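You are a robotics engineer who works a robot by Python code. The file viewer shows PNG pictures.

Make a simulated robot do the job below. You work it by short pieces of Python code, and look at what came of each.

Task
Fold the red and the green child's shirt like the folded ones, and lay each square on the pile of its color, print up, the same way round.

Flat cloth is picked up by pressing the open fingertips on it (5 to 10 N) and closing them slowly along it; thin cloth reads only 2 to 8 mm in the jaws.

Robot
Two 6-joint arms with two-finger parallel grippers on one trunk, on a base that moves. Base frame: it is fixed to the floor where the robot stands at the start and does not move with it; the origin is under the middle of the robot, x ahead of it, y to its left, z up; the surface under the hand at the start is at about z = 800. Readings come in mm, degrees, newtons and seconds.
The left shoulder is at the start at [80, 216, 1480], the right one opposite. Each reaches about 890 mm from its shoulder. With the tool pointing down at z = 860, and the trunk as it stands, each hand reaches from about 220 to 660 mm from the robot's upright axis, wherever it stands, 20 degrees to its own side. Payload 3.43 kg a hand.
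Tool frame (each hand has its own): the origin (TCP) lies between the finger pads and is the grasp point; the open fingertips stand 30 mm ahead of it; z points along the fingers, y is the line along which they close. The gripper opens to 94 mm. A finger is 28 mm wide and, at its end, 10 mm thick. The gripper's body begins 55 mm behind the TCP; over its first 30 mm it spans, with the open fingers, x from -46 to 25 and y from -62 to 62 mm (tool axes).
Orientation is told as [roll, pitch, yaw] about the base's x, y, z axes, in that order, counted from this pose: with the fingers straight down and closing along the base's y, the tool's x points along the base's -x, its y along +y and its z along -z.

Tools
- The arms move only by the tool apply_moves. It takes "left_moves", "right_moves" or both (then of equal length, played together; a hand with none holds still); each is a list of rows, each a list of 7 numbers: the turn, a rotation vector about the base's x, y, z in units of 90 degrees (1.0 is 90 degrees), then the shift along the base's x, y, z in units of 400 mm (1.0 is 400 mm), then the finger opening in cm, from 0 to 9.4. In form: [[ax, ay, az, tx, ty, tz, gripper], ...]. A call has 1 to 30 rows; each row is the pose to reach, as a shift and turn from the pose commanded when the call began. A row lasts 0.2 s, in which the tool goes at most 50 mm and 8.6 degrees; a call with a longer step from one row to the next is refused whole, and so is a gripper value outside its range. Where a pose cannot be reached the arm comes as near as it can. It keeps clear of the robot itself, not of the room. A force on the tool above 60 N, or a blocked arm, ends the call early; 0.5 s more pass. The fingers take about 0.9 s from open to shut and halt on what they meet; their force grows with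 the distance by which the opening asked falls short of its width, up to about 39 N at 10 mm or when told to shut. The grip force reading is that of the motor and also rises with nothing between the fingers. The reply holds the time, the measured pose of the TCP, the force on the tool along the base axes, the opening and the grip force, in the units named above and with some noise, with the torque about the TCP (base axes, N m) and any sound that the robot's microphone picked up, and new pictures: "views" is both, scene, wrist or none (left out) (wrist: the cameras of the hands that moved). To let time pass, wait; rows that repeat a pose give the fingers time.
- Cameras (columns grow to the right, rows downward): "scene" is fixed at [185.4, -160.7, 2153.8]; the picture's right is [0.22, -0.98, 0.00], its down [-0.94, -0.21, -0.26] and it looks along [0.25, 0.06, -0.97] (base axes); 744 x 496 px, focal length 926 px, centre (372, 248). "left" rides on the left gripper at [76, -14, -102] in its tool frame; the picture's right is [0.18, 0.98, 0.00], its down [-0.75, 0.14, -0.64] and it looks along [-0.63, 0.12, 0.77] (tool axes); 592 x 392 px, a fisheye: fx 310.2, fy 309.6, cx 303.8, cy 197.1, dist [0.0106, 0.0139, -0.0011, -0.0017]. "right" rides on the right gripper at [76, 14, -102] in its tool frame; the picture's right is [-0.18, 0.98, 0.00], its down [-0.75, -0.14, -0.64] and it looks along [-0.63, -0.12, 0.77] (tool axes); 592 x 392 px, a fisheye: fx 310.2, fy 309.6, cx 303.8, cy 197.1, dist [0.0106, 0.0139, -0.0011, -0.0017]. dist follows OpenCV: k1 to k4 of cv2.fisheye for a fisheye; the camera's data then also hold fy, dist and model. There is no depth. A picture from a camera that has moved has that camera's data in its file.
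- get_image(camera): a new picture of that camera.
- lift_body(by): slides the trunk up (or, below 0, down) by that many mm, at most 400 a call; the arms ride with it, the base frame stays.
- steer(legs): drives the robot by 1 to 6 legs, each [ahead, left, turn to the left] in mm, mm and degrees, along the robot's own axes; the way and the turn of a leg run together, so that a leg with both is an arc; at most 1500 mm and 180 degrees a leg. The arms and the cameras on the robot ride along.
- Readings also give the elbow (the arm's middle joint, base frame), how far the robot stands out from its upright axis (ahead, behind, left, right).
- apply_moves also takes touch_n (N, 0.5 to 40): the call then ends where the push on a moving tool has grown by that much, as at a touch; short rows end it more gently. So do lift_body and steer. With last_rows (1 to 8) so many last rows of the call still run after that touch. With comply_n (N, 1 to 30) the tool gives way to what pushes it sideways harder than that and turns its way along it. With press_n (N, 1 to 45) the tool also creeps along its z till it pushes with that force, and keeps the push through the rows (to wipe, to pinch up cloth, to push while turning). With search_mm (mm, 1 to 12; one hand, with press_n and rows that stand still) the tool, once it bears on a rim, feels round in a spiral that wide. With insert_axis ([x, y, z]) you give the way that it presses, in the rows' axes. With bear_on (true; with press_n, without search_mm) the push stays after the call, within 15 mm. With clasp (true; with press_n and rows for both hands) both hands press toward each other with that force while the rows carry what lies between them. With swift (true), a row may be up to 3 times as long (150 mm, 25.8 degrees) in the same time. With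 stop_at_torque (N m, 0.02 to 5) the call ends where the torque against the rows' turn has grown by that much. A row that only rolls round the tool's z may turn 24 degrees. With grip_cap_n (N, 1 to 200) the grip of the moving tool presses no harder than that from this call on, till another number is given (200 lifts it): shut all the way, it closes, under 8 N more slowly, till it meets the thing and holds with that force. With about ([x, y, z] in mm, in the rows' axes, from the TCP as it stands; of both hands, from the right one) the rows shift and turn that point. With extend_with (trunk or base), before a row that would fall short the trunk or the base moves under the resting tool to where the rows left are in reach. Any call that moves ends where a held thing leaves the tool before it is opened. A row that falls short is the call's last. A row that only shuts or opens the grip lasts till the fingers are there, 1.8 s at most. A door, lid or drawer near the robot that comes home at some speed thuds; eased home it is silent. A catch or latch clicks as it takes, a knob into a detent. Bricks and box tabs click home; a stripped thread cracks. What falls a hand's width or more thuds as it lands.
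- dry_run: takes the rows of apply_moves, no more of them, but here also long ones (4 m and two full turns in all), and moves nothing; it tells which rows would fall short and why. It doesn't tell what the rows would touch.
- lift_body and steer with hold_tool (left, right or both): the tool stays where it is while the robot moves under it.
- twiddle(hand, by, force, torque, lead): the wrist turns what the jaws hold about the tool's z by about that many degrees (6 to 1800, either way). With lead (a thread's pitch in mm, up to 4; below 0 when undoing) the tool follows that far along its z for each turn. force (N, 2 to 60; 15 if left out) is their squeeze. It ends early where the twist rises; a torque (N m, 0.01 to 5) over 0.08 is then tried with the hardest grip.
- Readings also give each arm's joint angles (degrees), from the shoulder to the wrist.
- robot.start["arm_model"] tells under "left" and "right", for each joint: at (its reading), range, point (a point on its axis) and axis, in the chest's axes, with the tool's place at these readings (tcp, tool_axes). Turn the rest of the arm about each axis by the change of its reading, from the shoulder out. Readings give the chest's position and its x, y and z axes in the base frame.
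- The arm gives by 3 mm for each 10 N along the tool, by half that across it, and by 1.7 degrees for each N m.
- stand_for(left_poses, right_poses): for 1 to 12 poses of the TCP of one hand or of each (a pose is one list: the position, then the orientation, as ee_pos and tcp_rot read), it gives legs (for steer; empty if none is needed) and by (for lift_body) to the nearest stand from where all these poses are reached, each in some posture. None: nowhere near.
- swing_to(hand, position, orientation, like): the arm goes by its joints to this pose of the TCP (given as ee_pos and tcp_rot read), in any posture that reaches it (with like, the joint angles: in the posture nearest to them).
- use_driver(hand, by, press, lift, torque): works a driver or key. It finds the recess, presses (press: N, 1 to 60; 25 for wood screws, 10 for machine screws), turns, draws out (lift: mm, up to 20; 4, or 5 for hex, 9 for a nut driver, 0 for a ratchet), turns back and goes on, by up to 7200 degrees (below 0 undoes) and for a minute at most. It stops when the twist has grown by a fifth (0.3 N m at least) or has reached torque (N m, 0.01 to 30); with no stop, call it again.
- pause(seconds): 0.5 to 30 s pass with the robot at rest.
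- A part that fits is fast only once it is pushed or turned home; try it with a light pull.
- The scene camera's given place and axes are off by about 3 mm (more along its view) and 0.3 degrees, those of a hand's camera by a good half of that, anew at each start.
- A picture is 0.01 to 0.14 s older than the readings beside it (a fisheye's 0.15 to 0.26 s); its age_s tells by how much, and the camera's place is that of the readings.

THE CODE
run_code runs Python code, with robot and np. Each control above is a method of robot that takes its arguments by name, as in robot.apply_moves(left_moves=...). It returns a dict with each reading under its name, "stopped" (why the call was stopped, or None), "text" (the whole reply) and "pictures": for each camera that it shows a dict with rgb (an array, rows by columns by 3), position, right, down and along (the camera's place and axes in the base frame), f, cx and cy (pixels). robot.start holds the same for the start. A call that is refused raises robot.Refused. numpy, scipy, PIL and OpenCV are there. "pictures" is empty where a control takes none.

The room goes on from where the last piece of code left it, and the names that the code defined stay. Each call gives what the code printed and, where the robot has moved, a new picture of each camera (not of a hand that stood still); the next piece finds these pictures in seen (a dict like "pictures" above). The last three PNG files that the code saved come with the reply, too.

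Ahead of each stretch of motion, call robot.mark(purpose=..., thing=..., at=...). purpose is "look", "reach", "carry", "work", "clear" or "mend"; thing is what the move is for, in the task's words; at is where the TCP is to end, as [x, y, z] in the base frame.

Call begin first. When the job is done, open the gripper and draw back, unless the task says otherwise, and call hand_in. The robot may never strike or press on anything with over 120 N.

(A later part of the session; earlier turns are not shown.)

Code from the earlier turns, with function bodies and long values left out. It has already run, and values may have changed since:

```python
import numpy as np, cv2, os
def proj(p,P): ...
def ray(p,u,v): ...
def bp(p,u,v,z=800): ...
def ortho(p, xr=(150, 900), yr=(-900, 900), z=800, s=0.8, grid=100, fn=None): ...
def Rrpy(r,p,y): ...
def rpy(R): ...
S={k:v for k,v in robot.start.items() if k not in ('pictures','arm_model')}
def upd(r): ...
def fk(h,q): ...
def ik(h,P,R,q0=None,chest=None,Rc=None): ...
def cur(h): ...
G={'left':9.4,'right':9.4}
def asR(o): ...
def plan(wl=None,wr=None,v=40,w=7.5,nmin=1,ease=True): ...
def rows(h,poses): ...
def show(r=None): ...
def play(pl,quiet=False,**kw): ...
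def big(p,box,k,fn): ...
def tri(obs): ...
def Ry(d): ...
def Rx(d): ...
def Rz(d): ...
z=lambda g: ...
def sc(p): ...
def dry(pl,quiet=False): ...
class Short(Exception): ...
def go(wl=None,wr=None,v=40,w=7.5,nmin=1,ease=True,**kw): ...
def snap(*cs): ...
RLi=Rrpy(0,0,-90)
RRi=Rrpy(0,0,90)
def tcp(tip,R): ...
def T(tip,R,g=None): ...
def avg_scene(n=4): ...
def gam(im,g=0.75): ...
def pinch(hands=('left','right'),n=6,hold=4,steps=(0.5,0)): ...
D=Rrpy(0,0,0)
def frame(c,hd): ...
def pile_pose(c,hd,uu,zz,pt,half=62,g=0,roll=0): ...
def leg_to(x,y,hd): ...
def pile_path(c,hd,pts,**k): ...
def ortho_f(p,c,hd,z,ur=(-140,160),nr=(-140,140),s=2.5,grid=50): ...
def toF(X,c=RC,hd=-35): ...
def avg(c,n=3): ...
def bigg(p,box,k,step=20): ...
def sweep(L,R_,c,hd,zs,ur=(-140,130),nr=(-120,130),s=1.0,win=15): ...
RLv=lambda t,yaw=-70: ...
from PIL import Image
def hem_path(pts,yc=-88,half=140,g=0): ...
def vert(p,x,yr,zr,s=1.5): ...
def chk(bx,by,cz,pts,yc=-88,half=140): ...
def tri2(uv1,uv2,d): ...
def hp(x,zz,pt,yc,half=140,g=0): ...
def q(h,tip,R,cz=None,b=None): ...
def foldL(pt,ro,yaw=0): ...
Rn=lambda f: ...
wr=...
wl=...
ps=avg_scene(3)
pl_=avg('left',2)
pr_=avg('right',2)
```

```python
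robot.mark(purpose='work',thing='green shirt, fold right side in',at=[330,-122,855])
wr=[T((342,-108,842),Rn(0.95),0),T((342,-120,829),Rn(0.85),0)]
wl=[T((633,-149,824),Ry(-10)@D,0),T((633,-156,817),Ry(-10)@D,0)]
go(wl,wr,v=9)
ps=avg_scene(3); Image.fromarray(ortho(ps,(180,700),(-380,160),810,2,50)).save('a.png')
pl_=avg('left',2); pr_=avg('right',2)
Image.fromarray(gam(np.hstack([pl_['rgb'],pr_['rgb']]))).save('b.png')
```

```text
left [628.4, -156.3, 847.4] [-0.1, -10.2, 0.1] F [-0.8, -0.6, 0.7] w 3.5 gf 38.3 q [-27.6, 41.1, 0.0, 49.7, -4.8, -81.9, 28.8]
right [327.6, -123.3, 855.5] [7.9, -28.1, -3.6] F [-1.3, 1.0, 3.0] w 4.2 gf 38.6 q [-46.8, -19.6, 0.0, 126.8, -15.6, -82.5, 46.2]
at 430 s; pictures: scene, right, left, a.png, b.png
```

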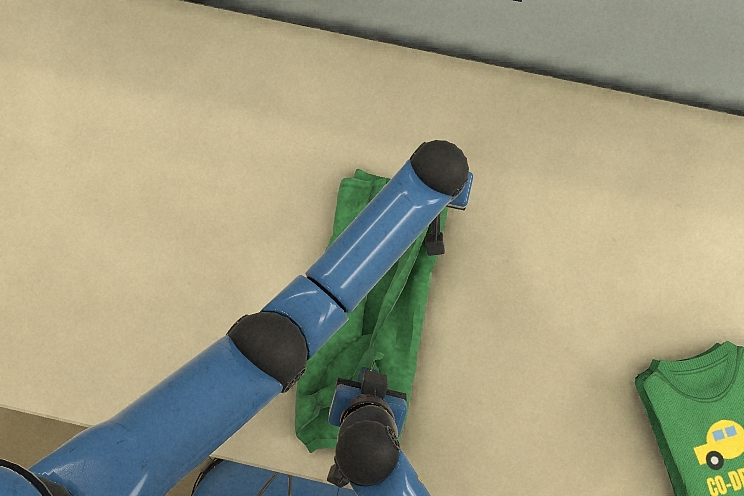

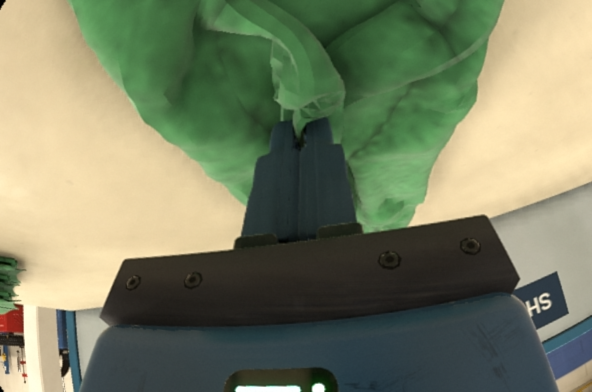

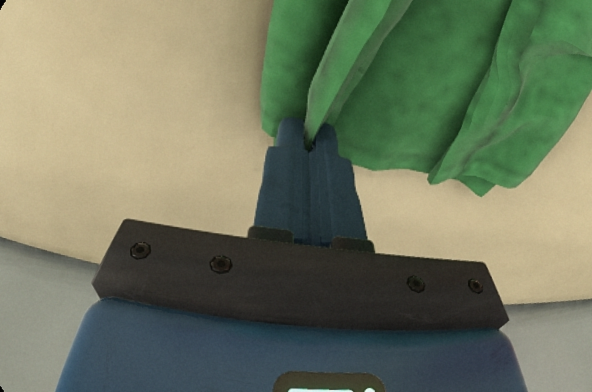

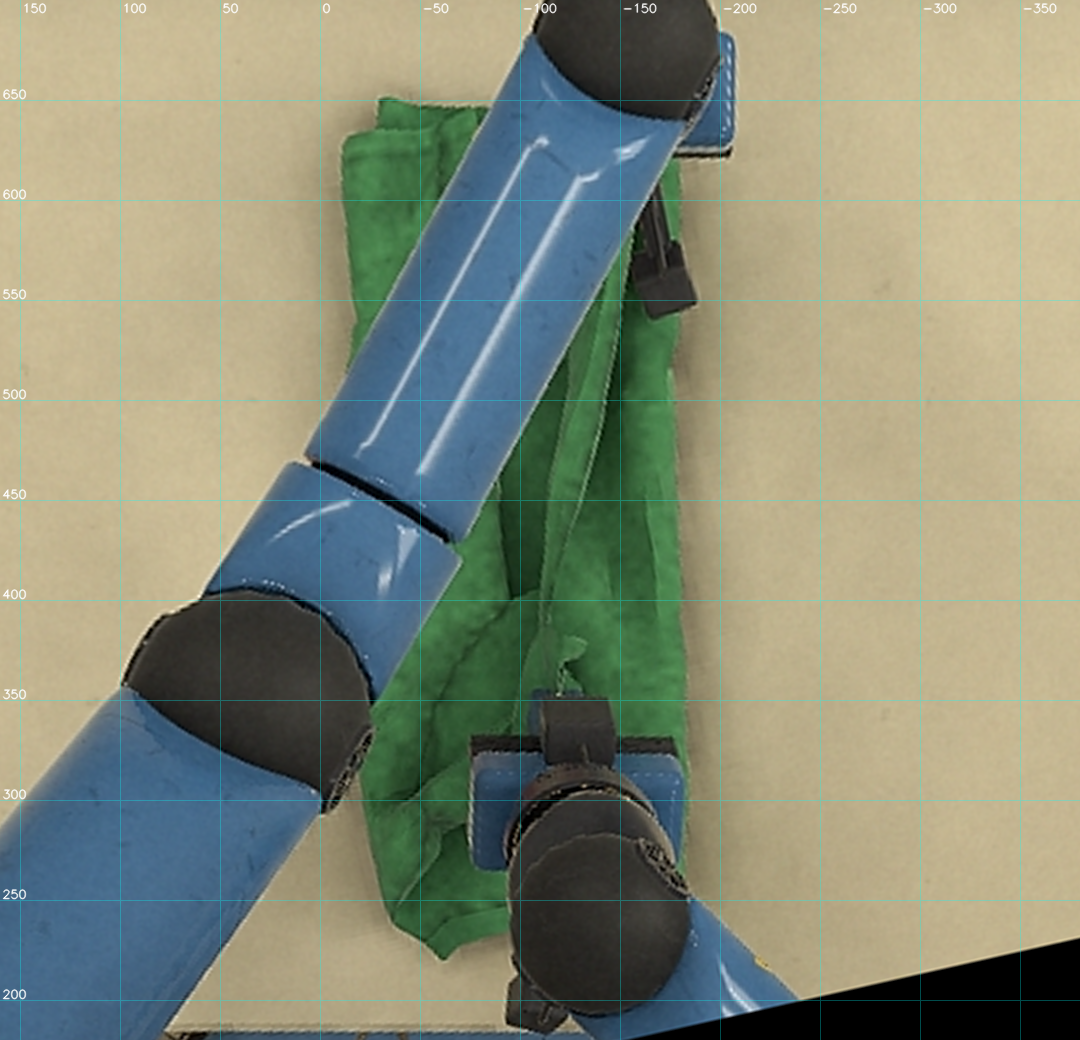

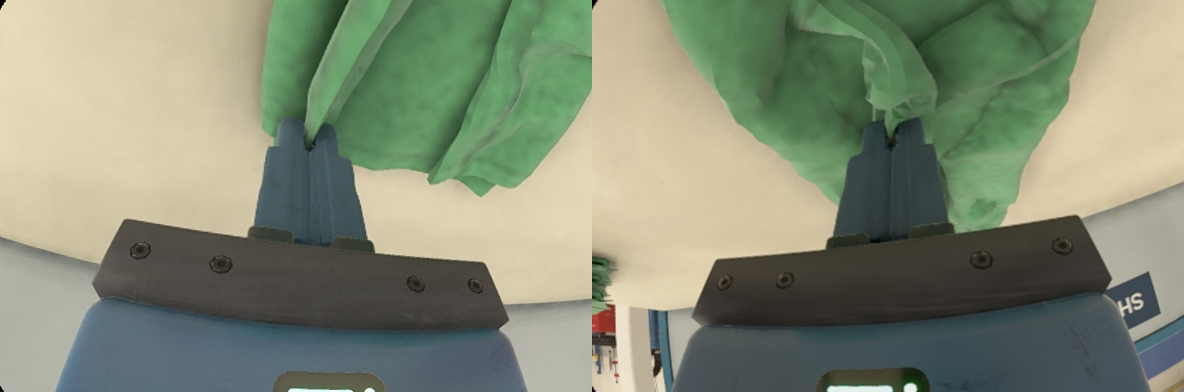

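```python
yc=-97
for cz in (1370,1390,1410):
    print(cz)
    for x,zz,pt in ((632,806,3),(632,806,-2),(610,850,-3),(600,890,-8),(520,950,-18),(435,965,-22),(340,940,-20),(270,885,-12),(240,830,-4),(220,830,0),(230,880,-6)):
        print('  ',(x,zz,pt),q('left',(x,yc+60,zz),Ry(pt)@RLi,cz),q('right',(x,yc-60,zz),Ry(pt)@RRi,cz)[0])
```

```text
1370
   (632, 806, 3) (0.0, [-14.9, 45.9, 31.8, 0.8, -80.6, -74.5]) 0.0
   (632, 806, -2) (0.0, [-15.4, 39.0, 44.8, -0.6, -81.9, -73.7]) 0.0
   (610, 850, -3) (0.0, [-16.2, 32.1, 64.9, -0.9, -94.1, -73.1]) 0.0
   (600, 890, -8) (0.0, [-17.2, 27.5, 79.4, -2.5, -99.3, -72.6]) 0.0
   (520, 950, -18) (0.0, [-22.5, 13.2, 111.0, -7.3, -107.4, -69.9]) 0.0
   (435, 965, -22) (0.0, [-29.8, 1.2, 128.5, -11.7, -110.1, -65.3]) 0.0
   (340, 940, -20) (0.0, [-40.4, -12.0, 137.2, -13.8, -109.3, -55.2]) 0.0
   (270, 885, -12) (0.0, [-47.2, -20.2, 134.6, -9.2, -106.1, -45.2]) 0.0
   (240, 830, -4) (0.0, [-46.7, -21.9, 126.5, -3.0, -101.9, -43.2]) 0.0
   (220, 830, 0) (0.0, [-47.4, -22.3, 126.9, 0.0, -104.6, -41.8]) 0.0
   (230, 880, -6) (0.0, [-50.5, -22.1, 135.7, -5.0, -109.8, -40.6]) 0.0
1390
   (632, 806, 3) (0.3, [-14.9, 53.5, 12.5, 0.9, -68.8, -74.6]) 3.3
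   (632, 806, -2) (0.0, [-15.4, 40.7, 37.9, -0.6, -76.7, -73.6]) 0.0
   (610, 850, -3) (0.0, [-16.2, 32.2, 61.1, -0.9, -90.4, -73.0]) 0.0
   (600, 890, -8) (0.0, [-17.2, 27.0, 76.6, -2.5, -96.0, -72.4]) 0.0
   (520, 950, -18) (0.0, [-22.5, 11.8, 108.9, -7.2, -104.0, -69.5]) 0.0
   (435, 965, -22) (0.0, [-29.8, -0.6, 126.3, -11.4, -106.2, -64.5]) 0.0
   (340, 940, -20) (0.0, [-40.4, -13.7, 134.6, -13.5, -105.2, -54.2]) 0.0
   (270, 885, -12) (0.0, [-47.2, -21.2, 131.6, -9.1, -102.1, -44.6]) 0.0
   (240, 830, -4) (0.0, [-46.7, -22.3, 123.1, -3.0, -98.2, -43.0]) 0.0
   (220, 830, 0) (0.0, [-47.4, -22.7, 123.5, 0.0, -100.8, -41.8]) 0.0
   (230, 880, -6) (0.0, [-50.5, -23.0, 132.6, -4.8, -105.7, -40.2]) 0.0
1410
   (632, 806, 3) (9.2, [-14.9, 51.9, 12.5, 0.9, -66.4, -74.7]) 12.3
   (632, 806, -2) (0.0, [-15.4, 44.1, 27.7, -0.6, -69.8, -73.6]) 0.0
   (610, 850, -3) (0.0, [-16.2, 32.6, 56.8, -0.9, -86.6, -73.0]) 0.0
   (600, 890, -8) (0.0, [-17.2, 26.6, 73.6, -2.5, -92.6, -72.3]) 0.0
   (520, 950, -18) (0.0, [-22.5, 10.6, 106.7, -7.1, -100.6, -69.0]) 0.0
   (435, 965, -22) (0.0, [-29.8, -2.2, 124.0, -11.2, -102.4, -63.7]) 0.0
   (340, 940, -20) (0.0, [-40.4, -15.1, 131.9, -13.3, -101.2, -53.2]) 0.0
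   (270, 885, -12) (0.0, [-47.2, -21.9, 128.4, -9.0, -98.3, -43.9]) 0.0
   (240, 830, -4) (0.0, [-46.7, -22.4, 119.7, -2.9, -94.5, -42.8]) 0.0
   (220, 830, 0) (0.0, [-47.4, -22.8, 120.0, 0.0, -97.2, -41.8]) 0.0
   (230, 880, -6) (0.0, [-50.5, -23.7, 129.4, -4.8, -101.9, -39.9]) 0.0
at 430 s; pictures: none, as the robot has not moved
```

```python
robot.mark(purpose='clear',thing='green shirt, right flap',at=[628,-100,850])
upd(robot.apply_moves(left_moves=[z(2.4)],right_moves=[z(2.4)])); G['left']=G['right']=2.4
Rf=Ry(-10)@D
wl=[T((633,-112,819),Rf,2.4),T((632,-92,830),Rf,2.4)]
wr=[T((342,-86,831),Rx(10)@Ry(-28)@D,2.4),T((342,-74,842),Rx(12)@Ry(-28)@D,2.4)]
go(wl,wr,v=14)
r=upd(robot.lift_body(by=45)); print(r['stopped'],S['chest position'])
robot.mark(purpose='reach',thing='green shirt, hem',at=[605,-30,900])
wl=[T((622,-35,880),Ry(-8)@Rz(-40)@D,3.0),T((610,-22,874),Ry(-4)@Rz(-70)@D,3.4),T((606,-34,868),Ry(-2)@RLi,3.6)]
wr=[T((390,-170,893),Ry(-16)@Rz(30)@D,3.0),T((520,-185,885),Ry(-6)@Rz(68)@D,3.4),T((606,-160,868),Ry(-2)@RRi,3.6)]
go(wl,wr,v=42)
ps=avg_scene(4); Image.fromarray(ortho(ps,(180,700),(-380,160),815,2,50)).save('a.png')
pl_=avg('left',3); pr_=avg('right',3)
Image.fromarray(gam(np.hstack([pl_['rgb'],pr_['rgb']]))).save('b.png')
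Image.fromarray(gam(np.hstack([ortho(p,(500,700),(-210,20),812,3,20) for p in (pl_,pr_)]))).save('c.png')
```

```text
left [626.2, -91.4, 859.3] [-0.1, -10.2, 0.0] F [1.1, -2.7, 0.1] w 23.7 gf 0.0 q [-21.8, 34.3, 0.0, 64.2, -3.8, -89.0, 22.4]
right [327.4, -79.5, 867.7] [13.5, -27.0, -6.3] F [-2.7, -0.9, 1.0] w 24.0 gf 0.0 q [-51.0, -15.5, 0.0, 125.6, -13.9, -83.5, 51.5]
None [-4.3, -92.4, 1375.5]
left [605.2, -34.2, 898.1] [1.9, 0.0, -89.8] F [-0.2, -1.3, 0.8] w 36.5 gf 0.1 q [-15.9, 32.0, 0.0, 67.4, -0.5, -97.6, -73.1]
right [604.6, -159.2, 897.9] [-1.6, -0.2, 90.0] F [-2.0, -0.7, 1.6] w 36.2 gf 0.0 q [-16.6, 32.9, 0.0, 65.9, -0.3, -97.2, -74.2]
at 438 s; pictures: scene, right, left, a.png, b.png, c.png
```

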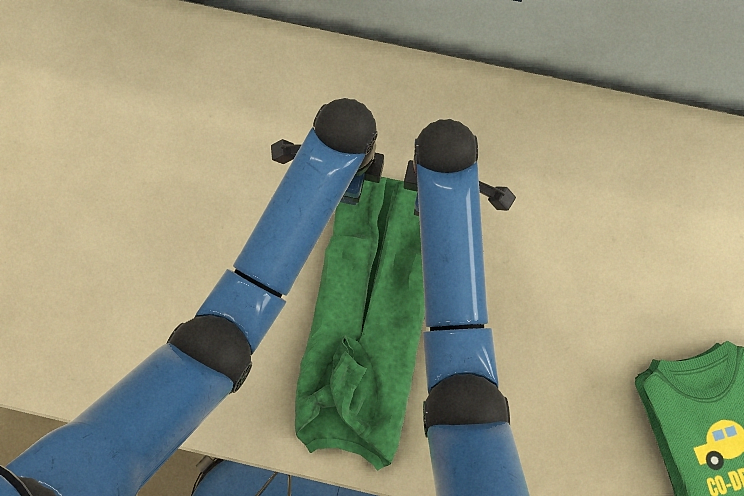

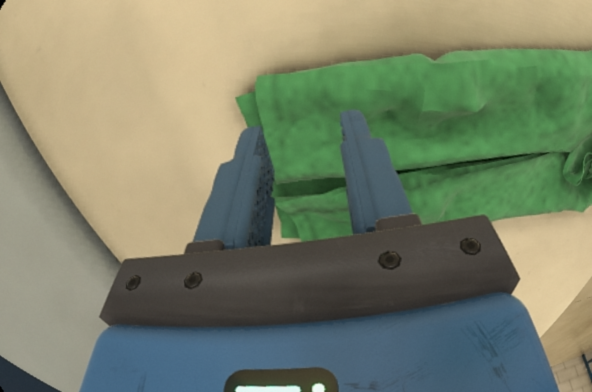

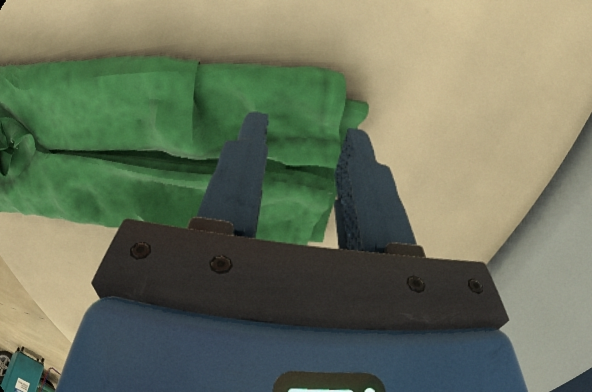

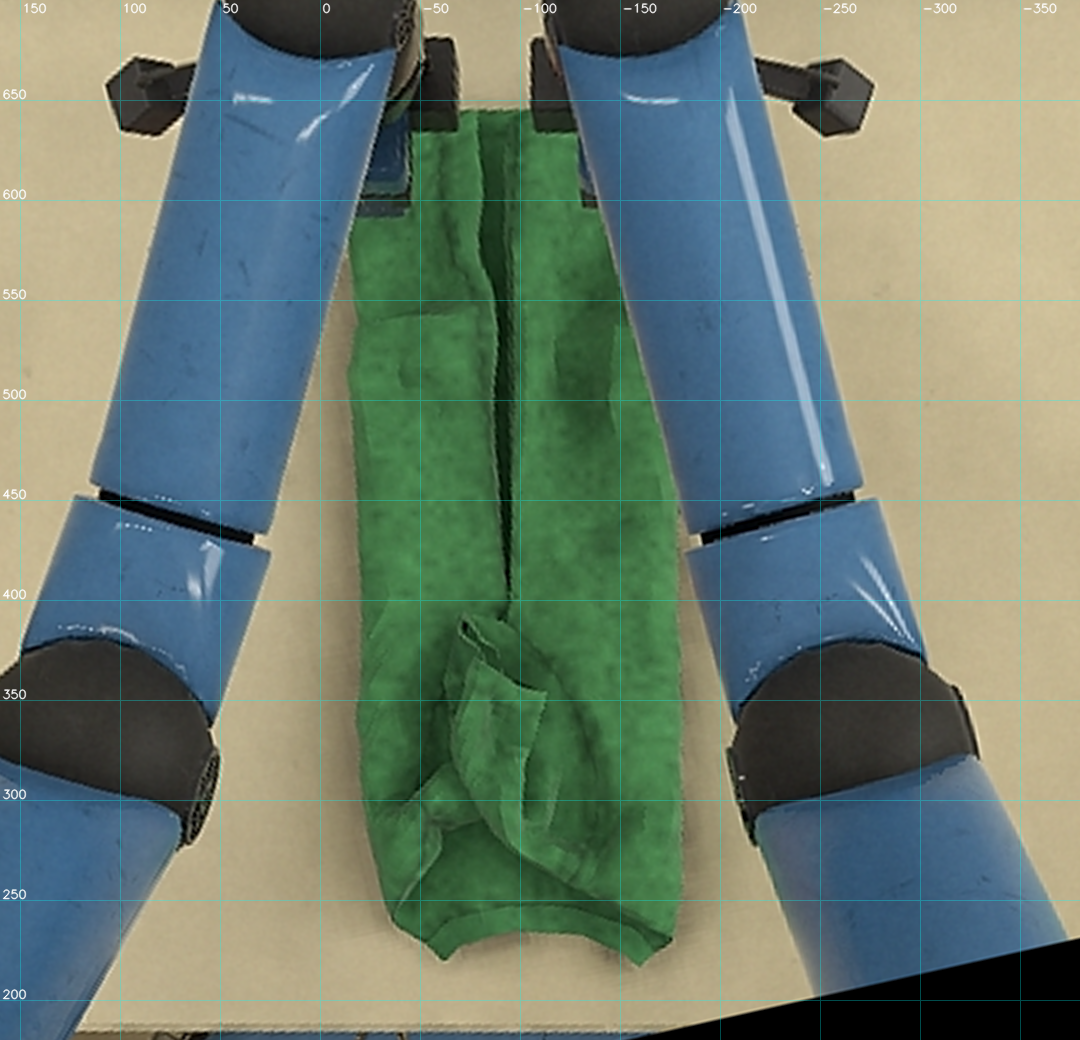

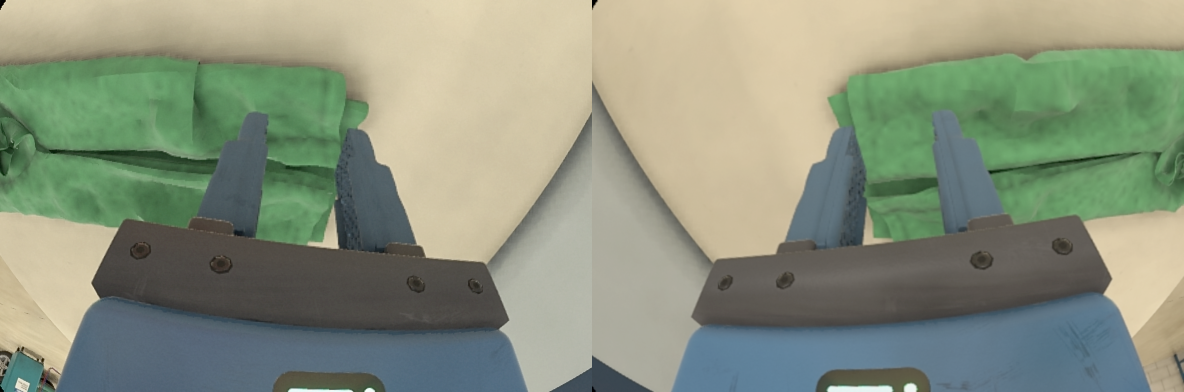

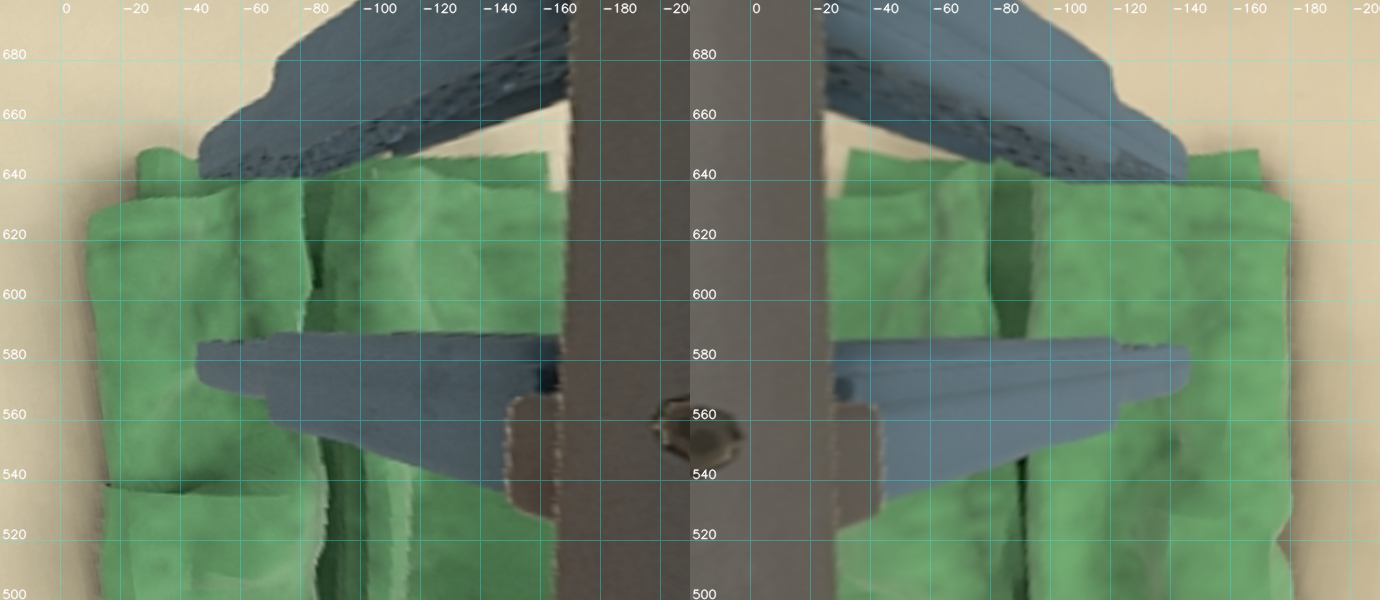

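```python
robot.mark(purpose='reach',thing='green shirt, hem',at=[621,-42,840])
wl=[T((619,-41,835),Ry(1)@RLi,3.6),T((620,-41,811),Ry(3)@RLi,3.6)]
wr=[T((619,-153,835),Ry(1)@RRi,3.6),T((620,-153,811),Ry(3)@RRi,3.6)]
go(wl,wr,v=[22,12])
pinch(n=6,steps=(0,))
pl_=avg('left',2); pr_=avg('right',2)
Image.fromarray(gam(np.hstack([pl_['rgb'],pr_['rgb']]))).save('b.png')
ps=avg_scene(3); Image.fromarray(ortho(ps,(180,700),(-380,160),815,2,50)).save('a.png')
```

```text
left [621.1, -40.9, 841.1] [-3.2, 0.1, -89.8] F [0.3, -1.8, 0.7] w 35.5 gf 0.1 q [-15.6, 41.7, 0.0, 39.8, 0.9, -84.6, -73.4]
right [622.1, -153.1, 841.1] [2.8, 0.3, 89.9] F [-2.2, -1.0, 2.3] w 36.2 gf 0.0 q [-16.5, 43.0, 0.0, 37.4, 0.5, -83.2, -74.3]
left [620.8, -40.9, 834.5] [-2.9, -0.2, -89.8] F [-0.9, -2.6, 6.9] w 7.0 gf 4.2 q [-15.5, 42.5, 0.0, 37.0, 1.1, -82.3, -73.7]
right [621.2, -153.0, 837.0] [2.6, 0.2, 89.9] F [-1.8, 0.6, 6.0] w 4.8 gf 38.8 q [-16.5, 43.5, 0.0, 35.5, 0.6, -81.6, -74.4]
dt 5.9
at 445 s; pictures: scene, right, left, b.png, a.png
```

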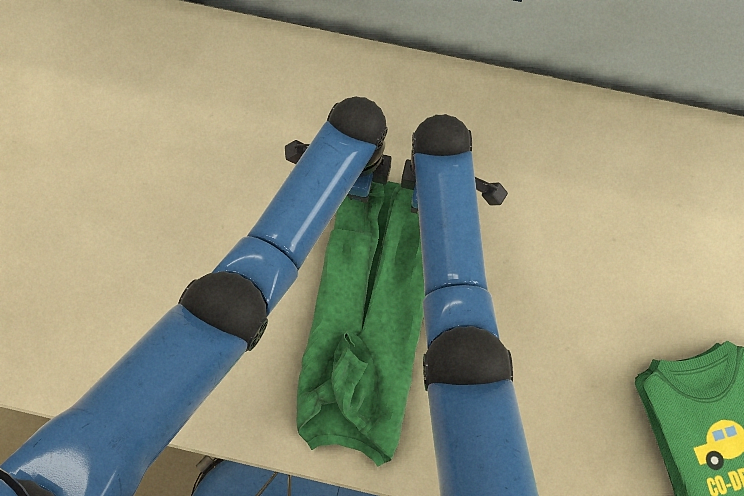

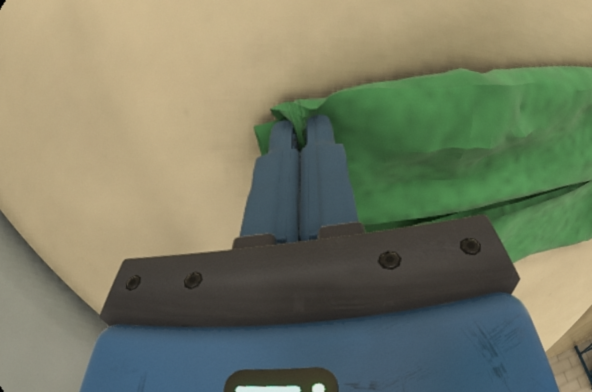

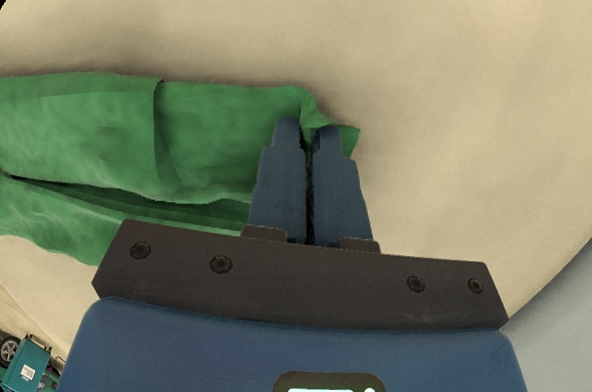

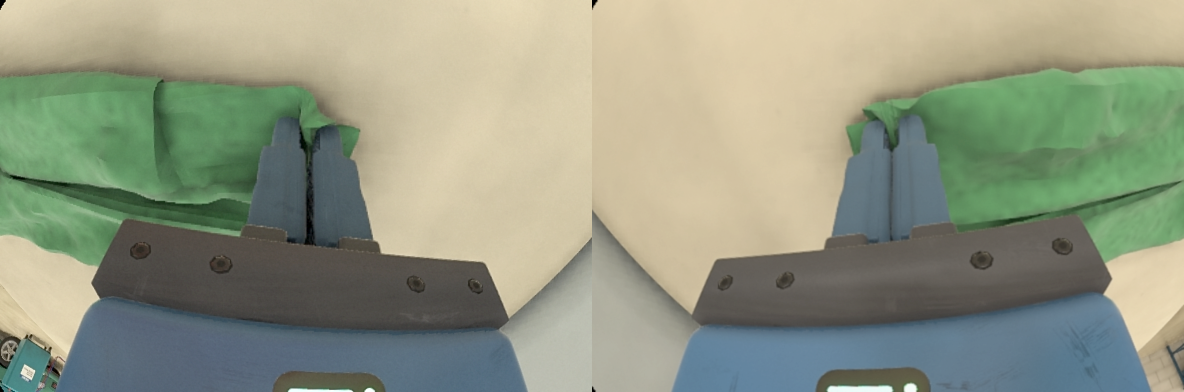

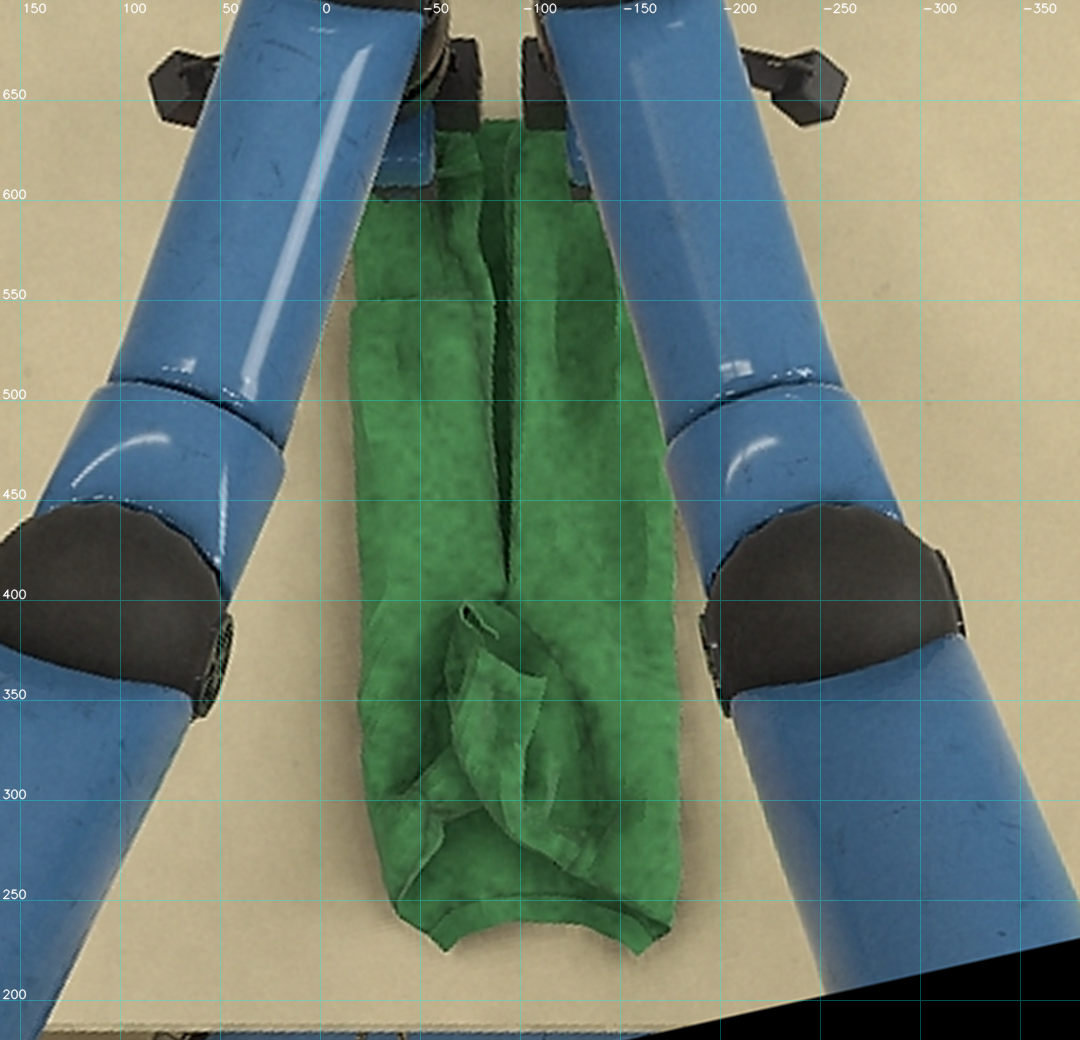

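```python
r=upd(robot.get_image(camera='left')); show()
def hf(x,zz,pt,yc=-97,half=56,g=0): return T((x,yc+half,zz),Ry(pt)@RLi,g),T((x,yc-half,zz),Ry(pt)@RRi,g)
if S['left_grip_force']>30:
    robot.mark(purpose='work',thing='green shirt, fold in half',at=[560,-42,950])
    L=[hf(617,835,1),hf(601,878,-4),hf(568,922,-11)]
    go([l[0] for l in L],[l[1] for l in L],v=20)
    pl_=avg('left',2); pr_=avg('right',2)
    Image.fromarray(gam(np.hstack([pl_['rgb'],pr_['rgb']]))).save('b.png')
    ps=avg_scene(3); Image.fromarray(ortho(ps,(180,700),(-380,160),815,2,50)).save('a.png')
```

```text
left [620.8, -40.9, 834.5] [-2.9, -0.2, -89.8] F [-0.9, -2.6, 6.9] w 7.0 gf 4.2 q [-15.5, 42.5, 0.0, 37.0, 1.1, -82.3, -73.7]
right [621.2, -153.0, 837.0] [2.6, 0.2, 89.9] F [-1.8, 0.6, 6.0] w 4.8 gf 38.8 q [-16.5, 43.5, 0.0, 35.5, 0.6, -81.6, -74.4]
at 445 s; pictures: none, as the robot has not moved
```

```python
r=upd(robot.pause(seconds=0.5)); show()
```

```text
left [620.8, -40.9, 834.5] [-3.0, -0.2, -89.8] F [-0.9, -2.6, 6.9] w 7.0 gf 4.3 q [-15.5, 42.5, 0.0, 37.0, 1.1, -82.3, -73.7]
right [621.2, -153.0, 837.0] [2.6, 0.2, 89.9] F [-1.9, 0.5, 6.1] w 4.8 gf 38.9 q [-16.5, 43.5, 0.0, 35.5, 0.6, -81.6, -74.4]
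at 446 s; pictures: scene
```

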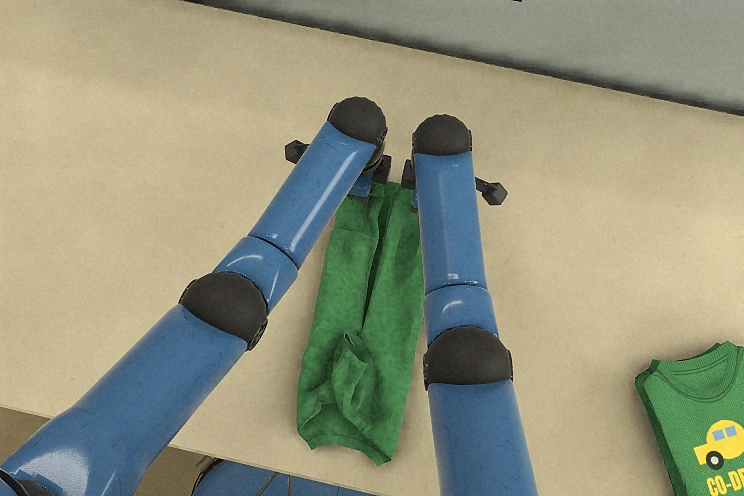

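```python
robot.mark(purpose='mend',thing='green shirt, hem (left grip not shut)',at=[621,-41,835])
r=upd(robot.apply_moves(left_moves=[z(0)])); print(r['text'][:900]); show()
```

```text
time: 446.2
left_ee_pos: [620.8, -40.9, 834.5]
left_tcp_rot: [-3.0, -0.2, -89.8]
left_ft_force: [-1.0, -2.7, 6.9]
left_mean force: [-0.96, -2.66, 6.91]
left_torque: [0.28, 0.1, 0.02]
left_grip_width: 7.0
left_grip_force: 4.4
left_joint angles: [-15.5, 42.5, 0.0, 37.0, 1.1, -82.3, -73.7]
left_elbow: [339.0, 46.0, 1133.0]
right_ee_pos: [621.2, -153.0, 837.0]
right_tcp_rot: [2.6, 0.2, 89.9]
right_ft_force: [-2.0, 0.4, 6.1]
right_mean force: [-1.87, 0.46, 6.05]
right_torque: [-0.11, -0.08, -0.15]
right_grip_width: 4.8
right_grip_force: 39.2
right_joint angles: [-16.5, 43.5, 0.0, 35.5, 0.6, -81.6, -74.4]
right_elbow: [338.0, -234.0, 1138.0]
left joints allow a turn about the tool's z of: [90.0, -240.0]
trunk travel left (down, up): [-706.0, 134.0]
robot x, y, heading: [-5.2, -92.5, -1.0]
stands out: [680.0, 410.0, 350.0, 370.0]
chest position: [-6.2, -92.5, 1375.5]
chest axes: [[0.9999, -0.01
left [620.8, -40.9, 834.5] [-3.0, -0.2, -89.8] F [-1.0, -2.7, 6.9] w 7.0 gf 4.4 q [-15.5, 42.5, 0.0, 37.0, 1.1, -82.3, -73.7]
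right [621.2, -153.0, 837.0] [2.6, 0.2, 89.9] F [-2.0, 0.4, 6.1] w 4.8 gf 39.2 q [-16.5, 43.5, 0.0, 35.5, 0.6, -81.6, -74.4]
at 446 s; pictures: scene
```

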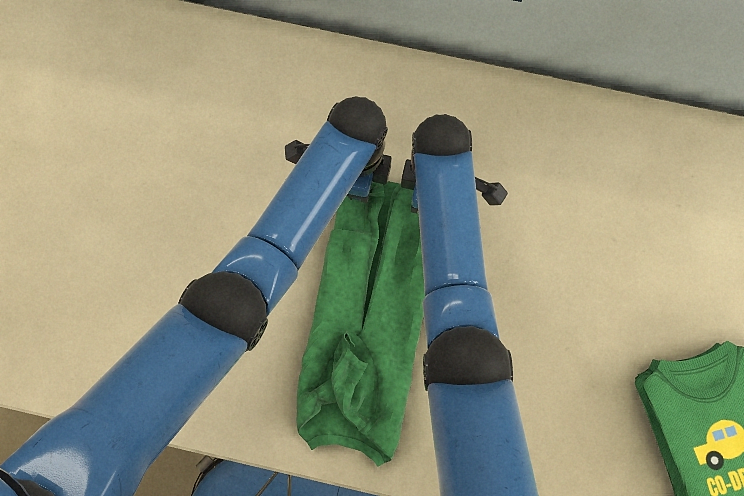

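```python
r=upd(robot.apply_moves(left_moves=[z(0),z(0)],grip_cap_n=200)); show(); print(r['stopped']); print(r['text'][-700:])
```

```text
left [620.8, -40.9, 834.5] [-3.0, -0.2, -89.8] F [-1.0, -2.7, 6.8] w 7.0 gf 4.0 q [-15.5, 42.5, 0.0, 37.0, 1.1, -82.3, -73.7]
right [621.2, -153.0, 837.0] [2.6, 0.2, 89.9] F [-1.9, 0.5, 6.1] w 4.8 gf 38.7 q [-16.5, 43.5, 0.0, 35.5, 0.6, -81.6, -74.4]
None
0, 37.0, 1.1, -82.3, -73.7]
left_elbow: [339.0, 46.0, 1133.0]
right_ee_pos: [621.2, -153.0, 837.0]
right_tcp_rot: [2.6, 0.2, 89.9]
right_ft_force: [-1.9, 0.5, 6.1]
right_mean force: [-1.9, 0.45, 6.01]
right_torque: [-0.11, -0.08, -0.16]
right_grip_width: 4.8
right_grip_force: 38.7
right_joint angles: [-16.5, 43.5, 0.0, 35.5, 0.6, -81.6, -74.4]
right_elbow: [338.0, -234.0, 1138.0]
left joints allow a turn about the tool's z of: [90.0, -240.0]
trunk travel left (down, up): [-706.0, 134.0]
robot x, y, heading: [-5.2, -92.5, -1.0]
stands out: [680.0, 410.0, 350.0, 370.0]
chest position: [-6.2, -92.5, 1375.5]
chest axes: [[0.9999, -0.0142, 0.001], [0.0142, 0.9999, 0.0002], [-0.001, -0.0002, 1.0]]
at 447 s; pictures: scene
```

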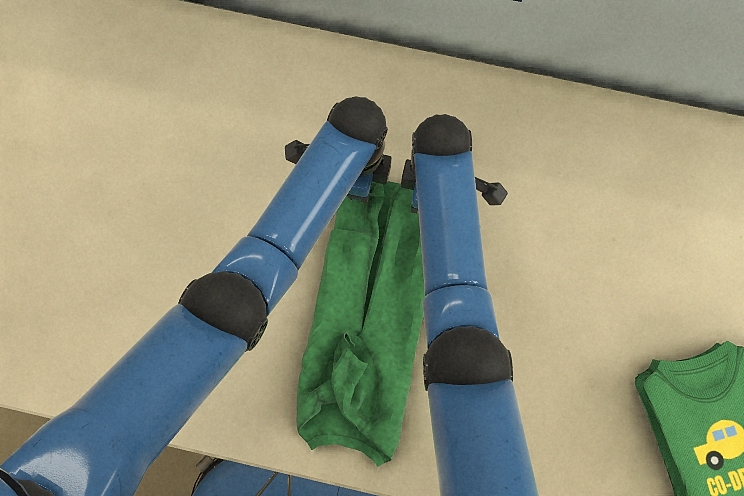

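```python
robot.mark(purpose='work',thing='green shirt, fold in half',at=[600,-42,908])
L=[hf(617,835,1),hf(601,878,-4)]
go([l[0] for l in L],[l[1] for l in L],v=14)
pl_=avg('left',2); pr_=avg('right',2)
Image.fromarray(gam(np.hstack([pl_['rgb'],pr_['rgb']]))).save('b.png')
ps=avg_scene(3); Image.fromarray(ortho(ps,(180,700),(-380,160),815,2,50)).save('a.png')
```

```text
left [599.0, -40.8, 905.7] [3.7, 0.2, -90.3] F [-0.4, -0.6, 1.0] w 3.2 gf 37.3 q [-17.1, 30.3, 0.0, 71.7, -1.4, -98.4, -72.6]
right [599.1, -153.6, 905.9] [-3.7, -0.4, 89.9] F [-0.4, 0.1, 1.3] w 4.8 gf 39.2 q [-17.5, 30.9, 0.0, 70.7, -0.7, -97.9, -73.3]
at 449 s; pictures: scene, right, left, b.png, a.png
```

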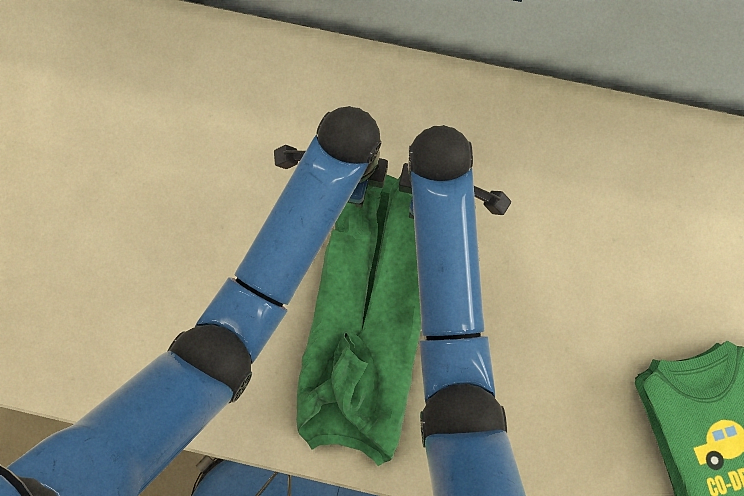

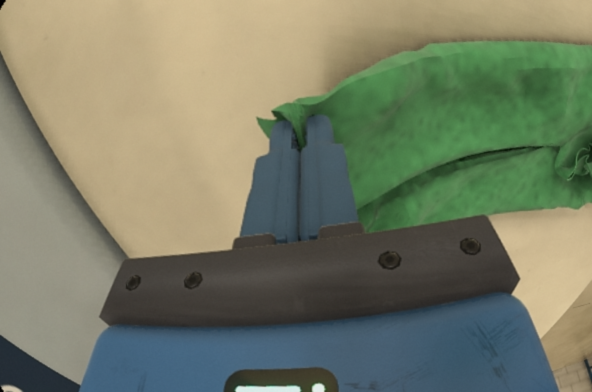

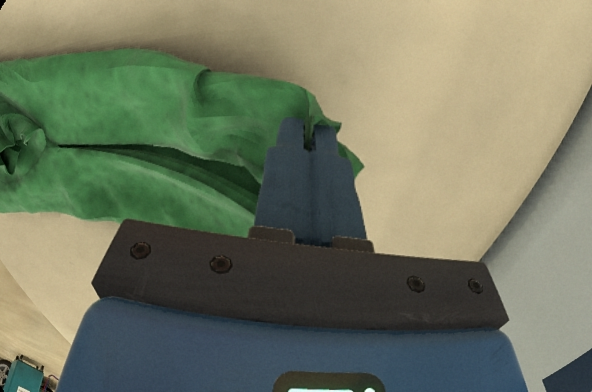

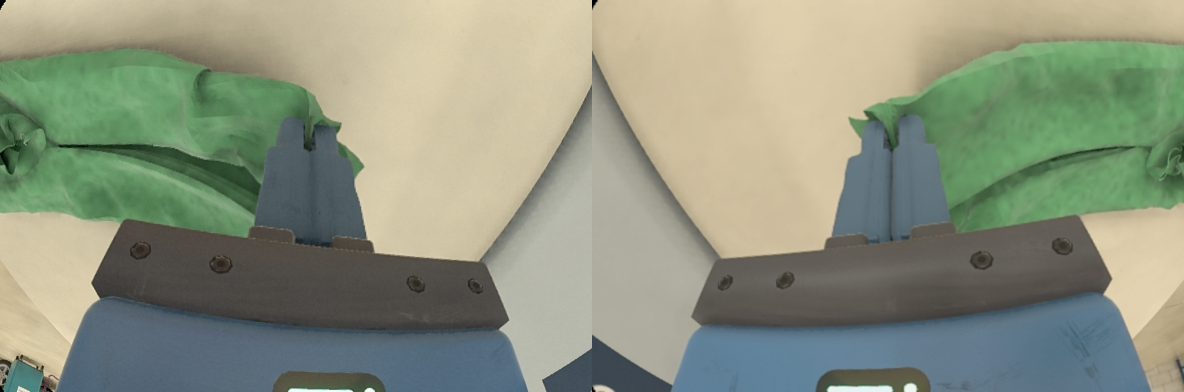

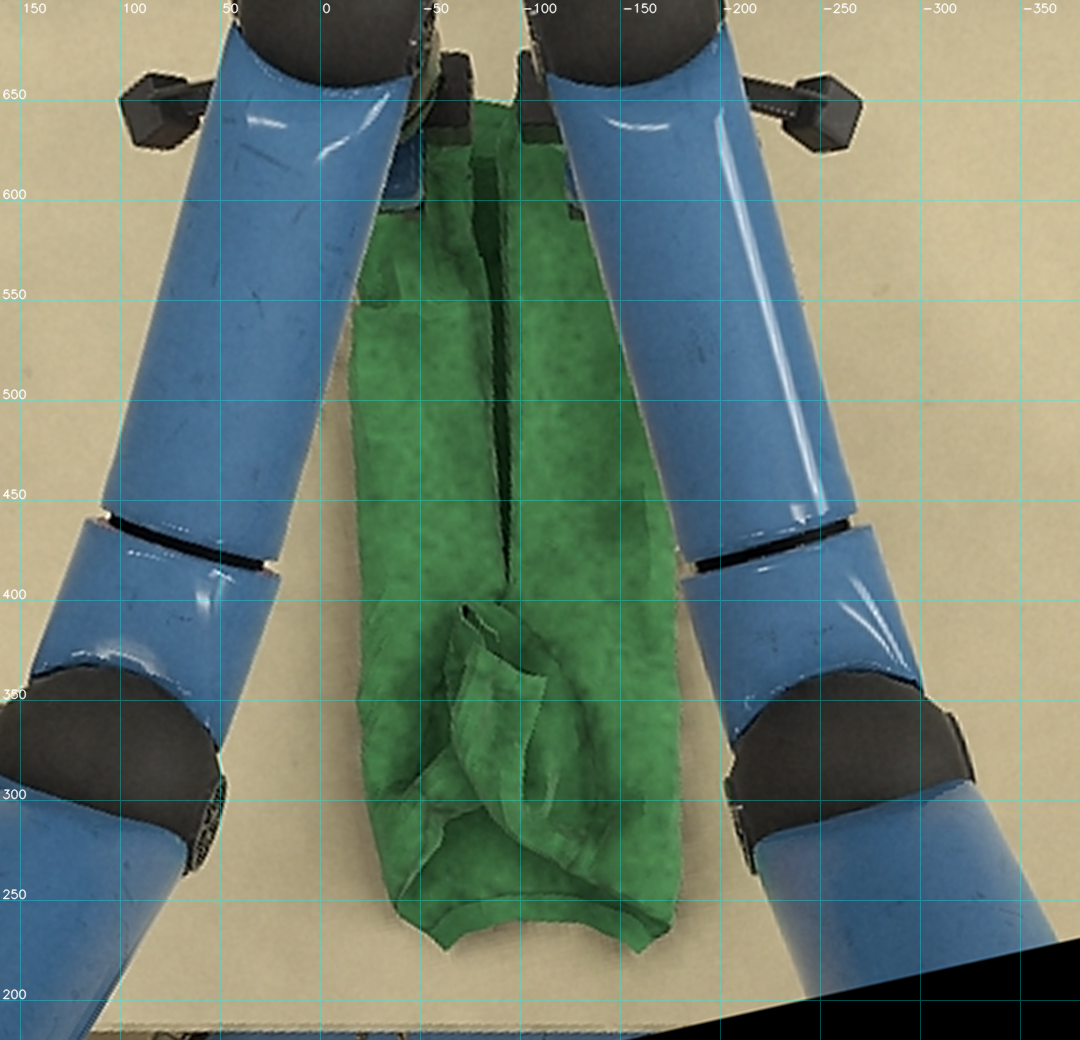

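```python
pl_=avg('left',4); pr_=avg('right',4)
Image.fromarray(bigg(pl_,(120,30,420,240),4,20)).save('a.png')
Image.fromarray(bigg(pr_,(220,30,520,240),4,20)).save('b.png')
```

```text
at 449 s; pictures: a.png, b.png
```

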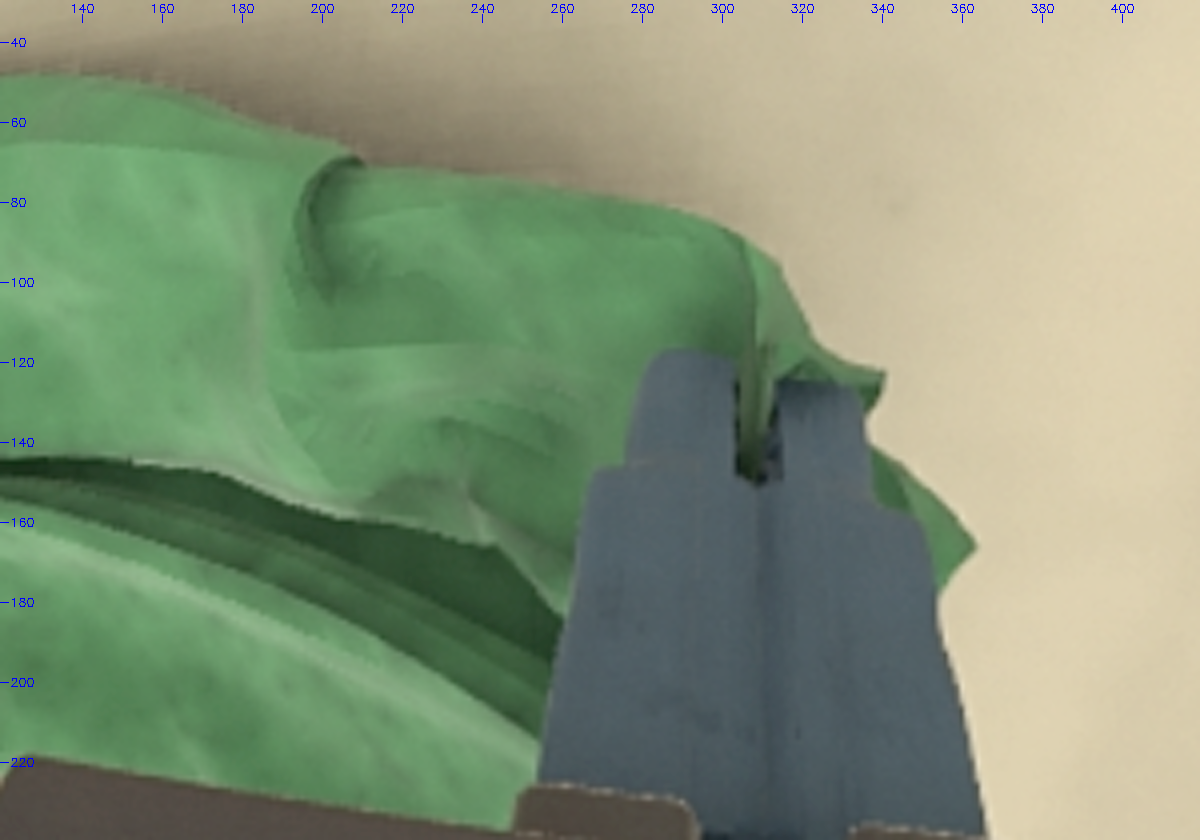

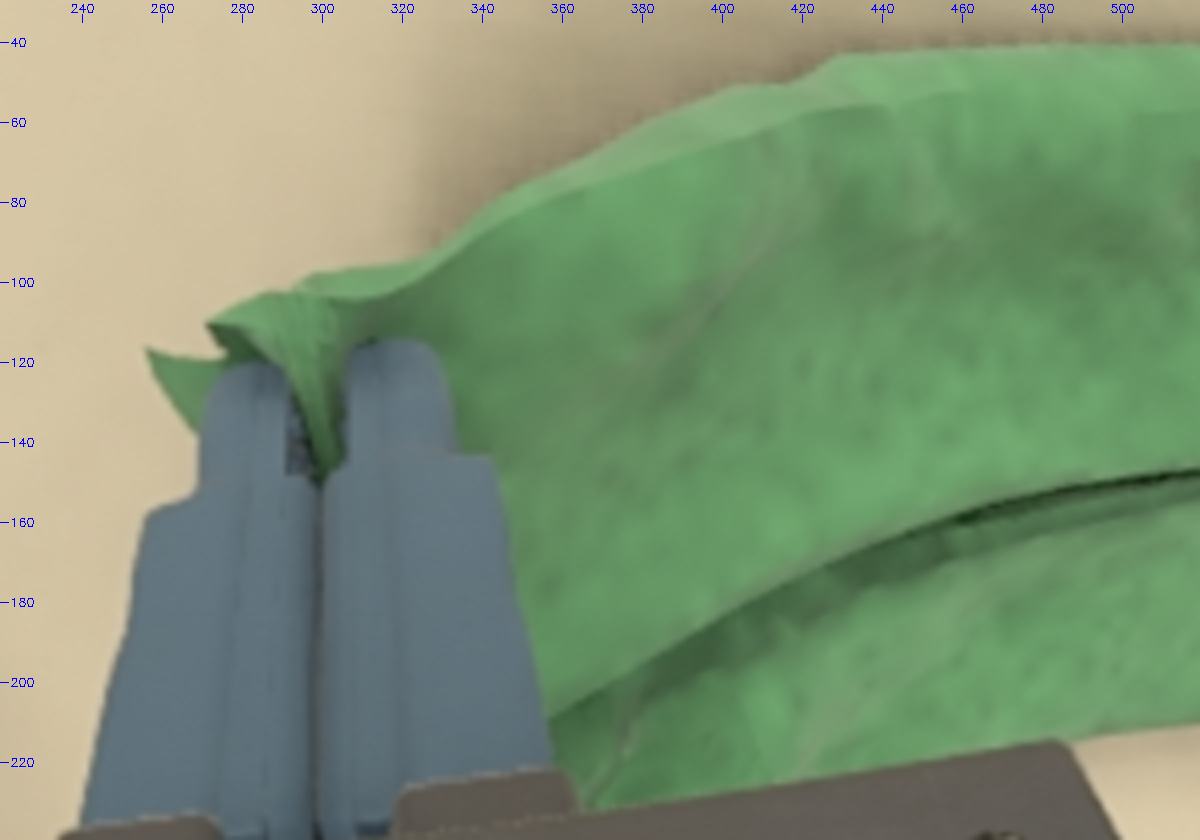

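```python
robot.mark(purpose='work',thing='green shirt, fold in half',at=[280,-46,866])
L=[hf(568,921,-11),hf(515,949,-18,-98),hf(447,957,-21,-99),hf(378,941,-20,-100),hf(322,905,-14,-101),hf(292,866,-8,-102),hf(282,836,-4,-102)]
go([l[0] for l in L],[l[1] for l in L],v=[24,26,26,26,24,20,14])
pl_=avg('left',2); pr_=avg('right',2)
Image.fromarray(gam(np.hstack([pl_['rgb'],pr_['rgb']]))).save('b.png')
ps=avg_scene(3); Image.fromarray(ortho(ps,(180,560),(-300,100),825,2.5,50)).save('a.png')
```

```text
left [279.2, -46.1, 865.5] [4.2, -0.2, -89.8] F [0.4, -1.9, 1.5] w 3.2 gf 37.6 q [-41.2, -16.0, 0.0, 122.2, -2.7, -103.0, -48.4]
right [279.2, -157.9, 866.3] [-4.5, 0.3, 90.4] F [-0.7, 0.7, 3.3] w 4.8 gf 39.0 q [-39.3, -17.1, 0.0, 123.2, -3.1, -102.7, -52.7]
at 457 s; pictures: scene, right, left, b.png, a.png
```

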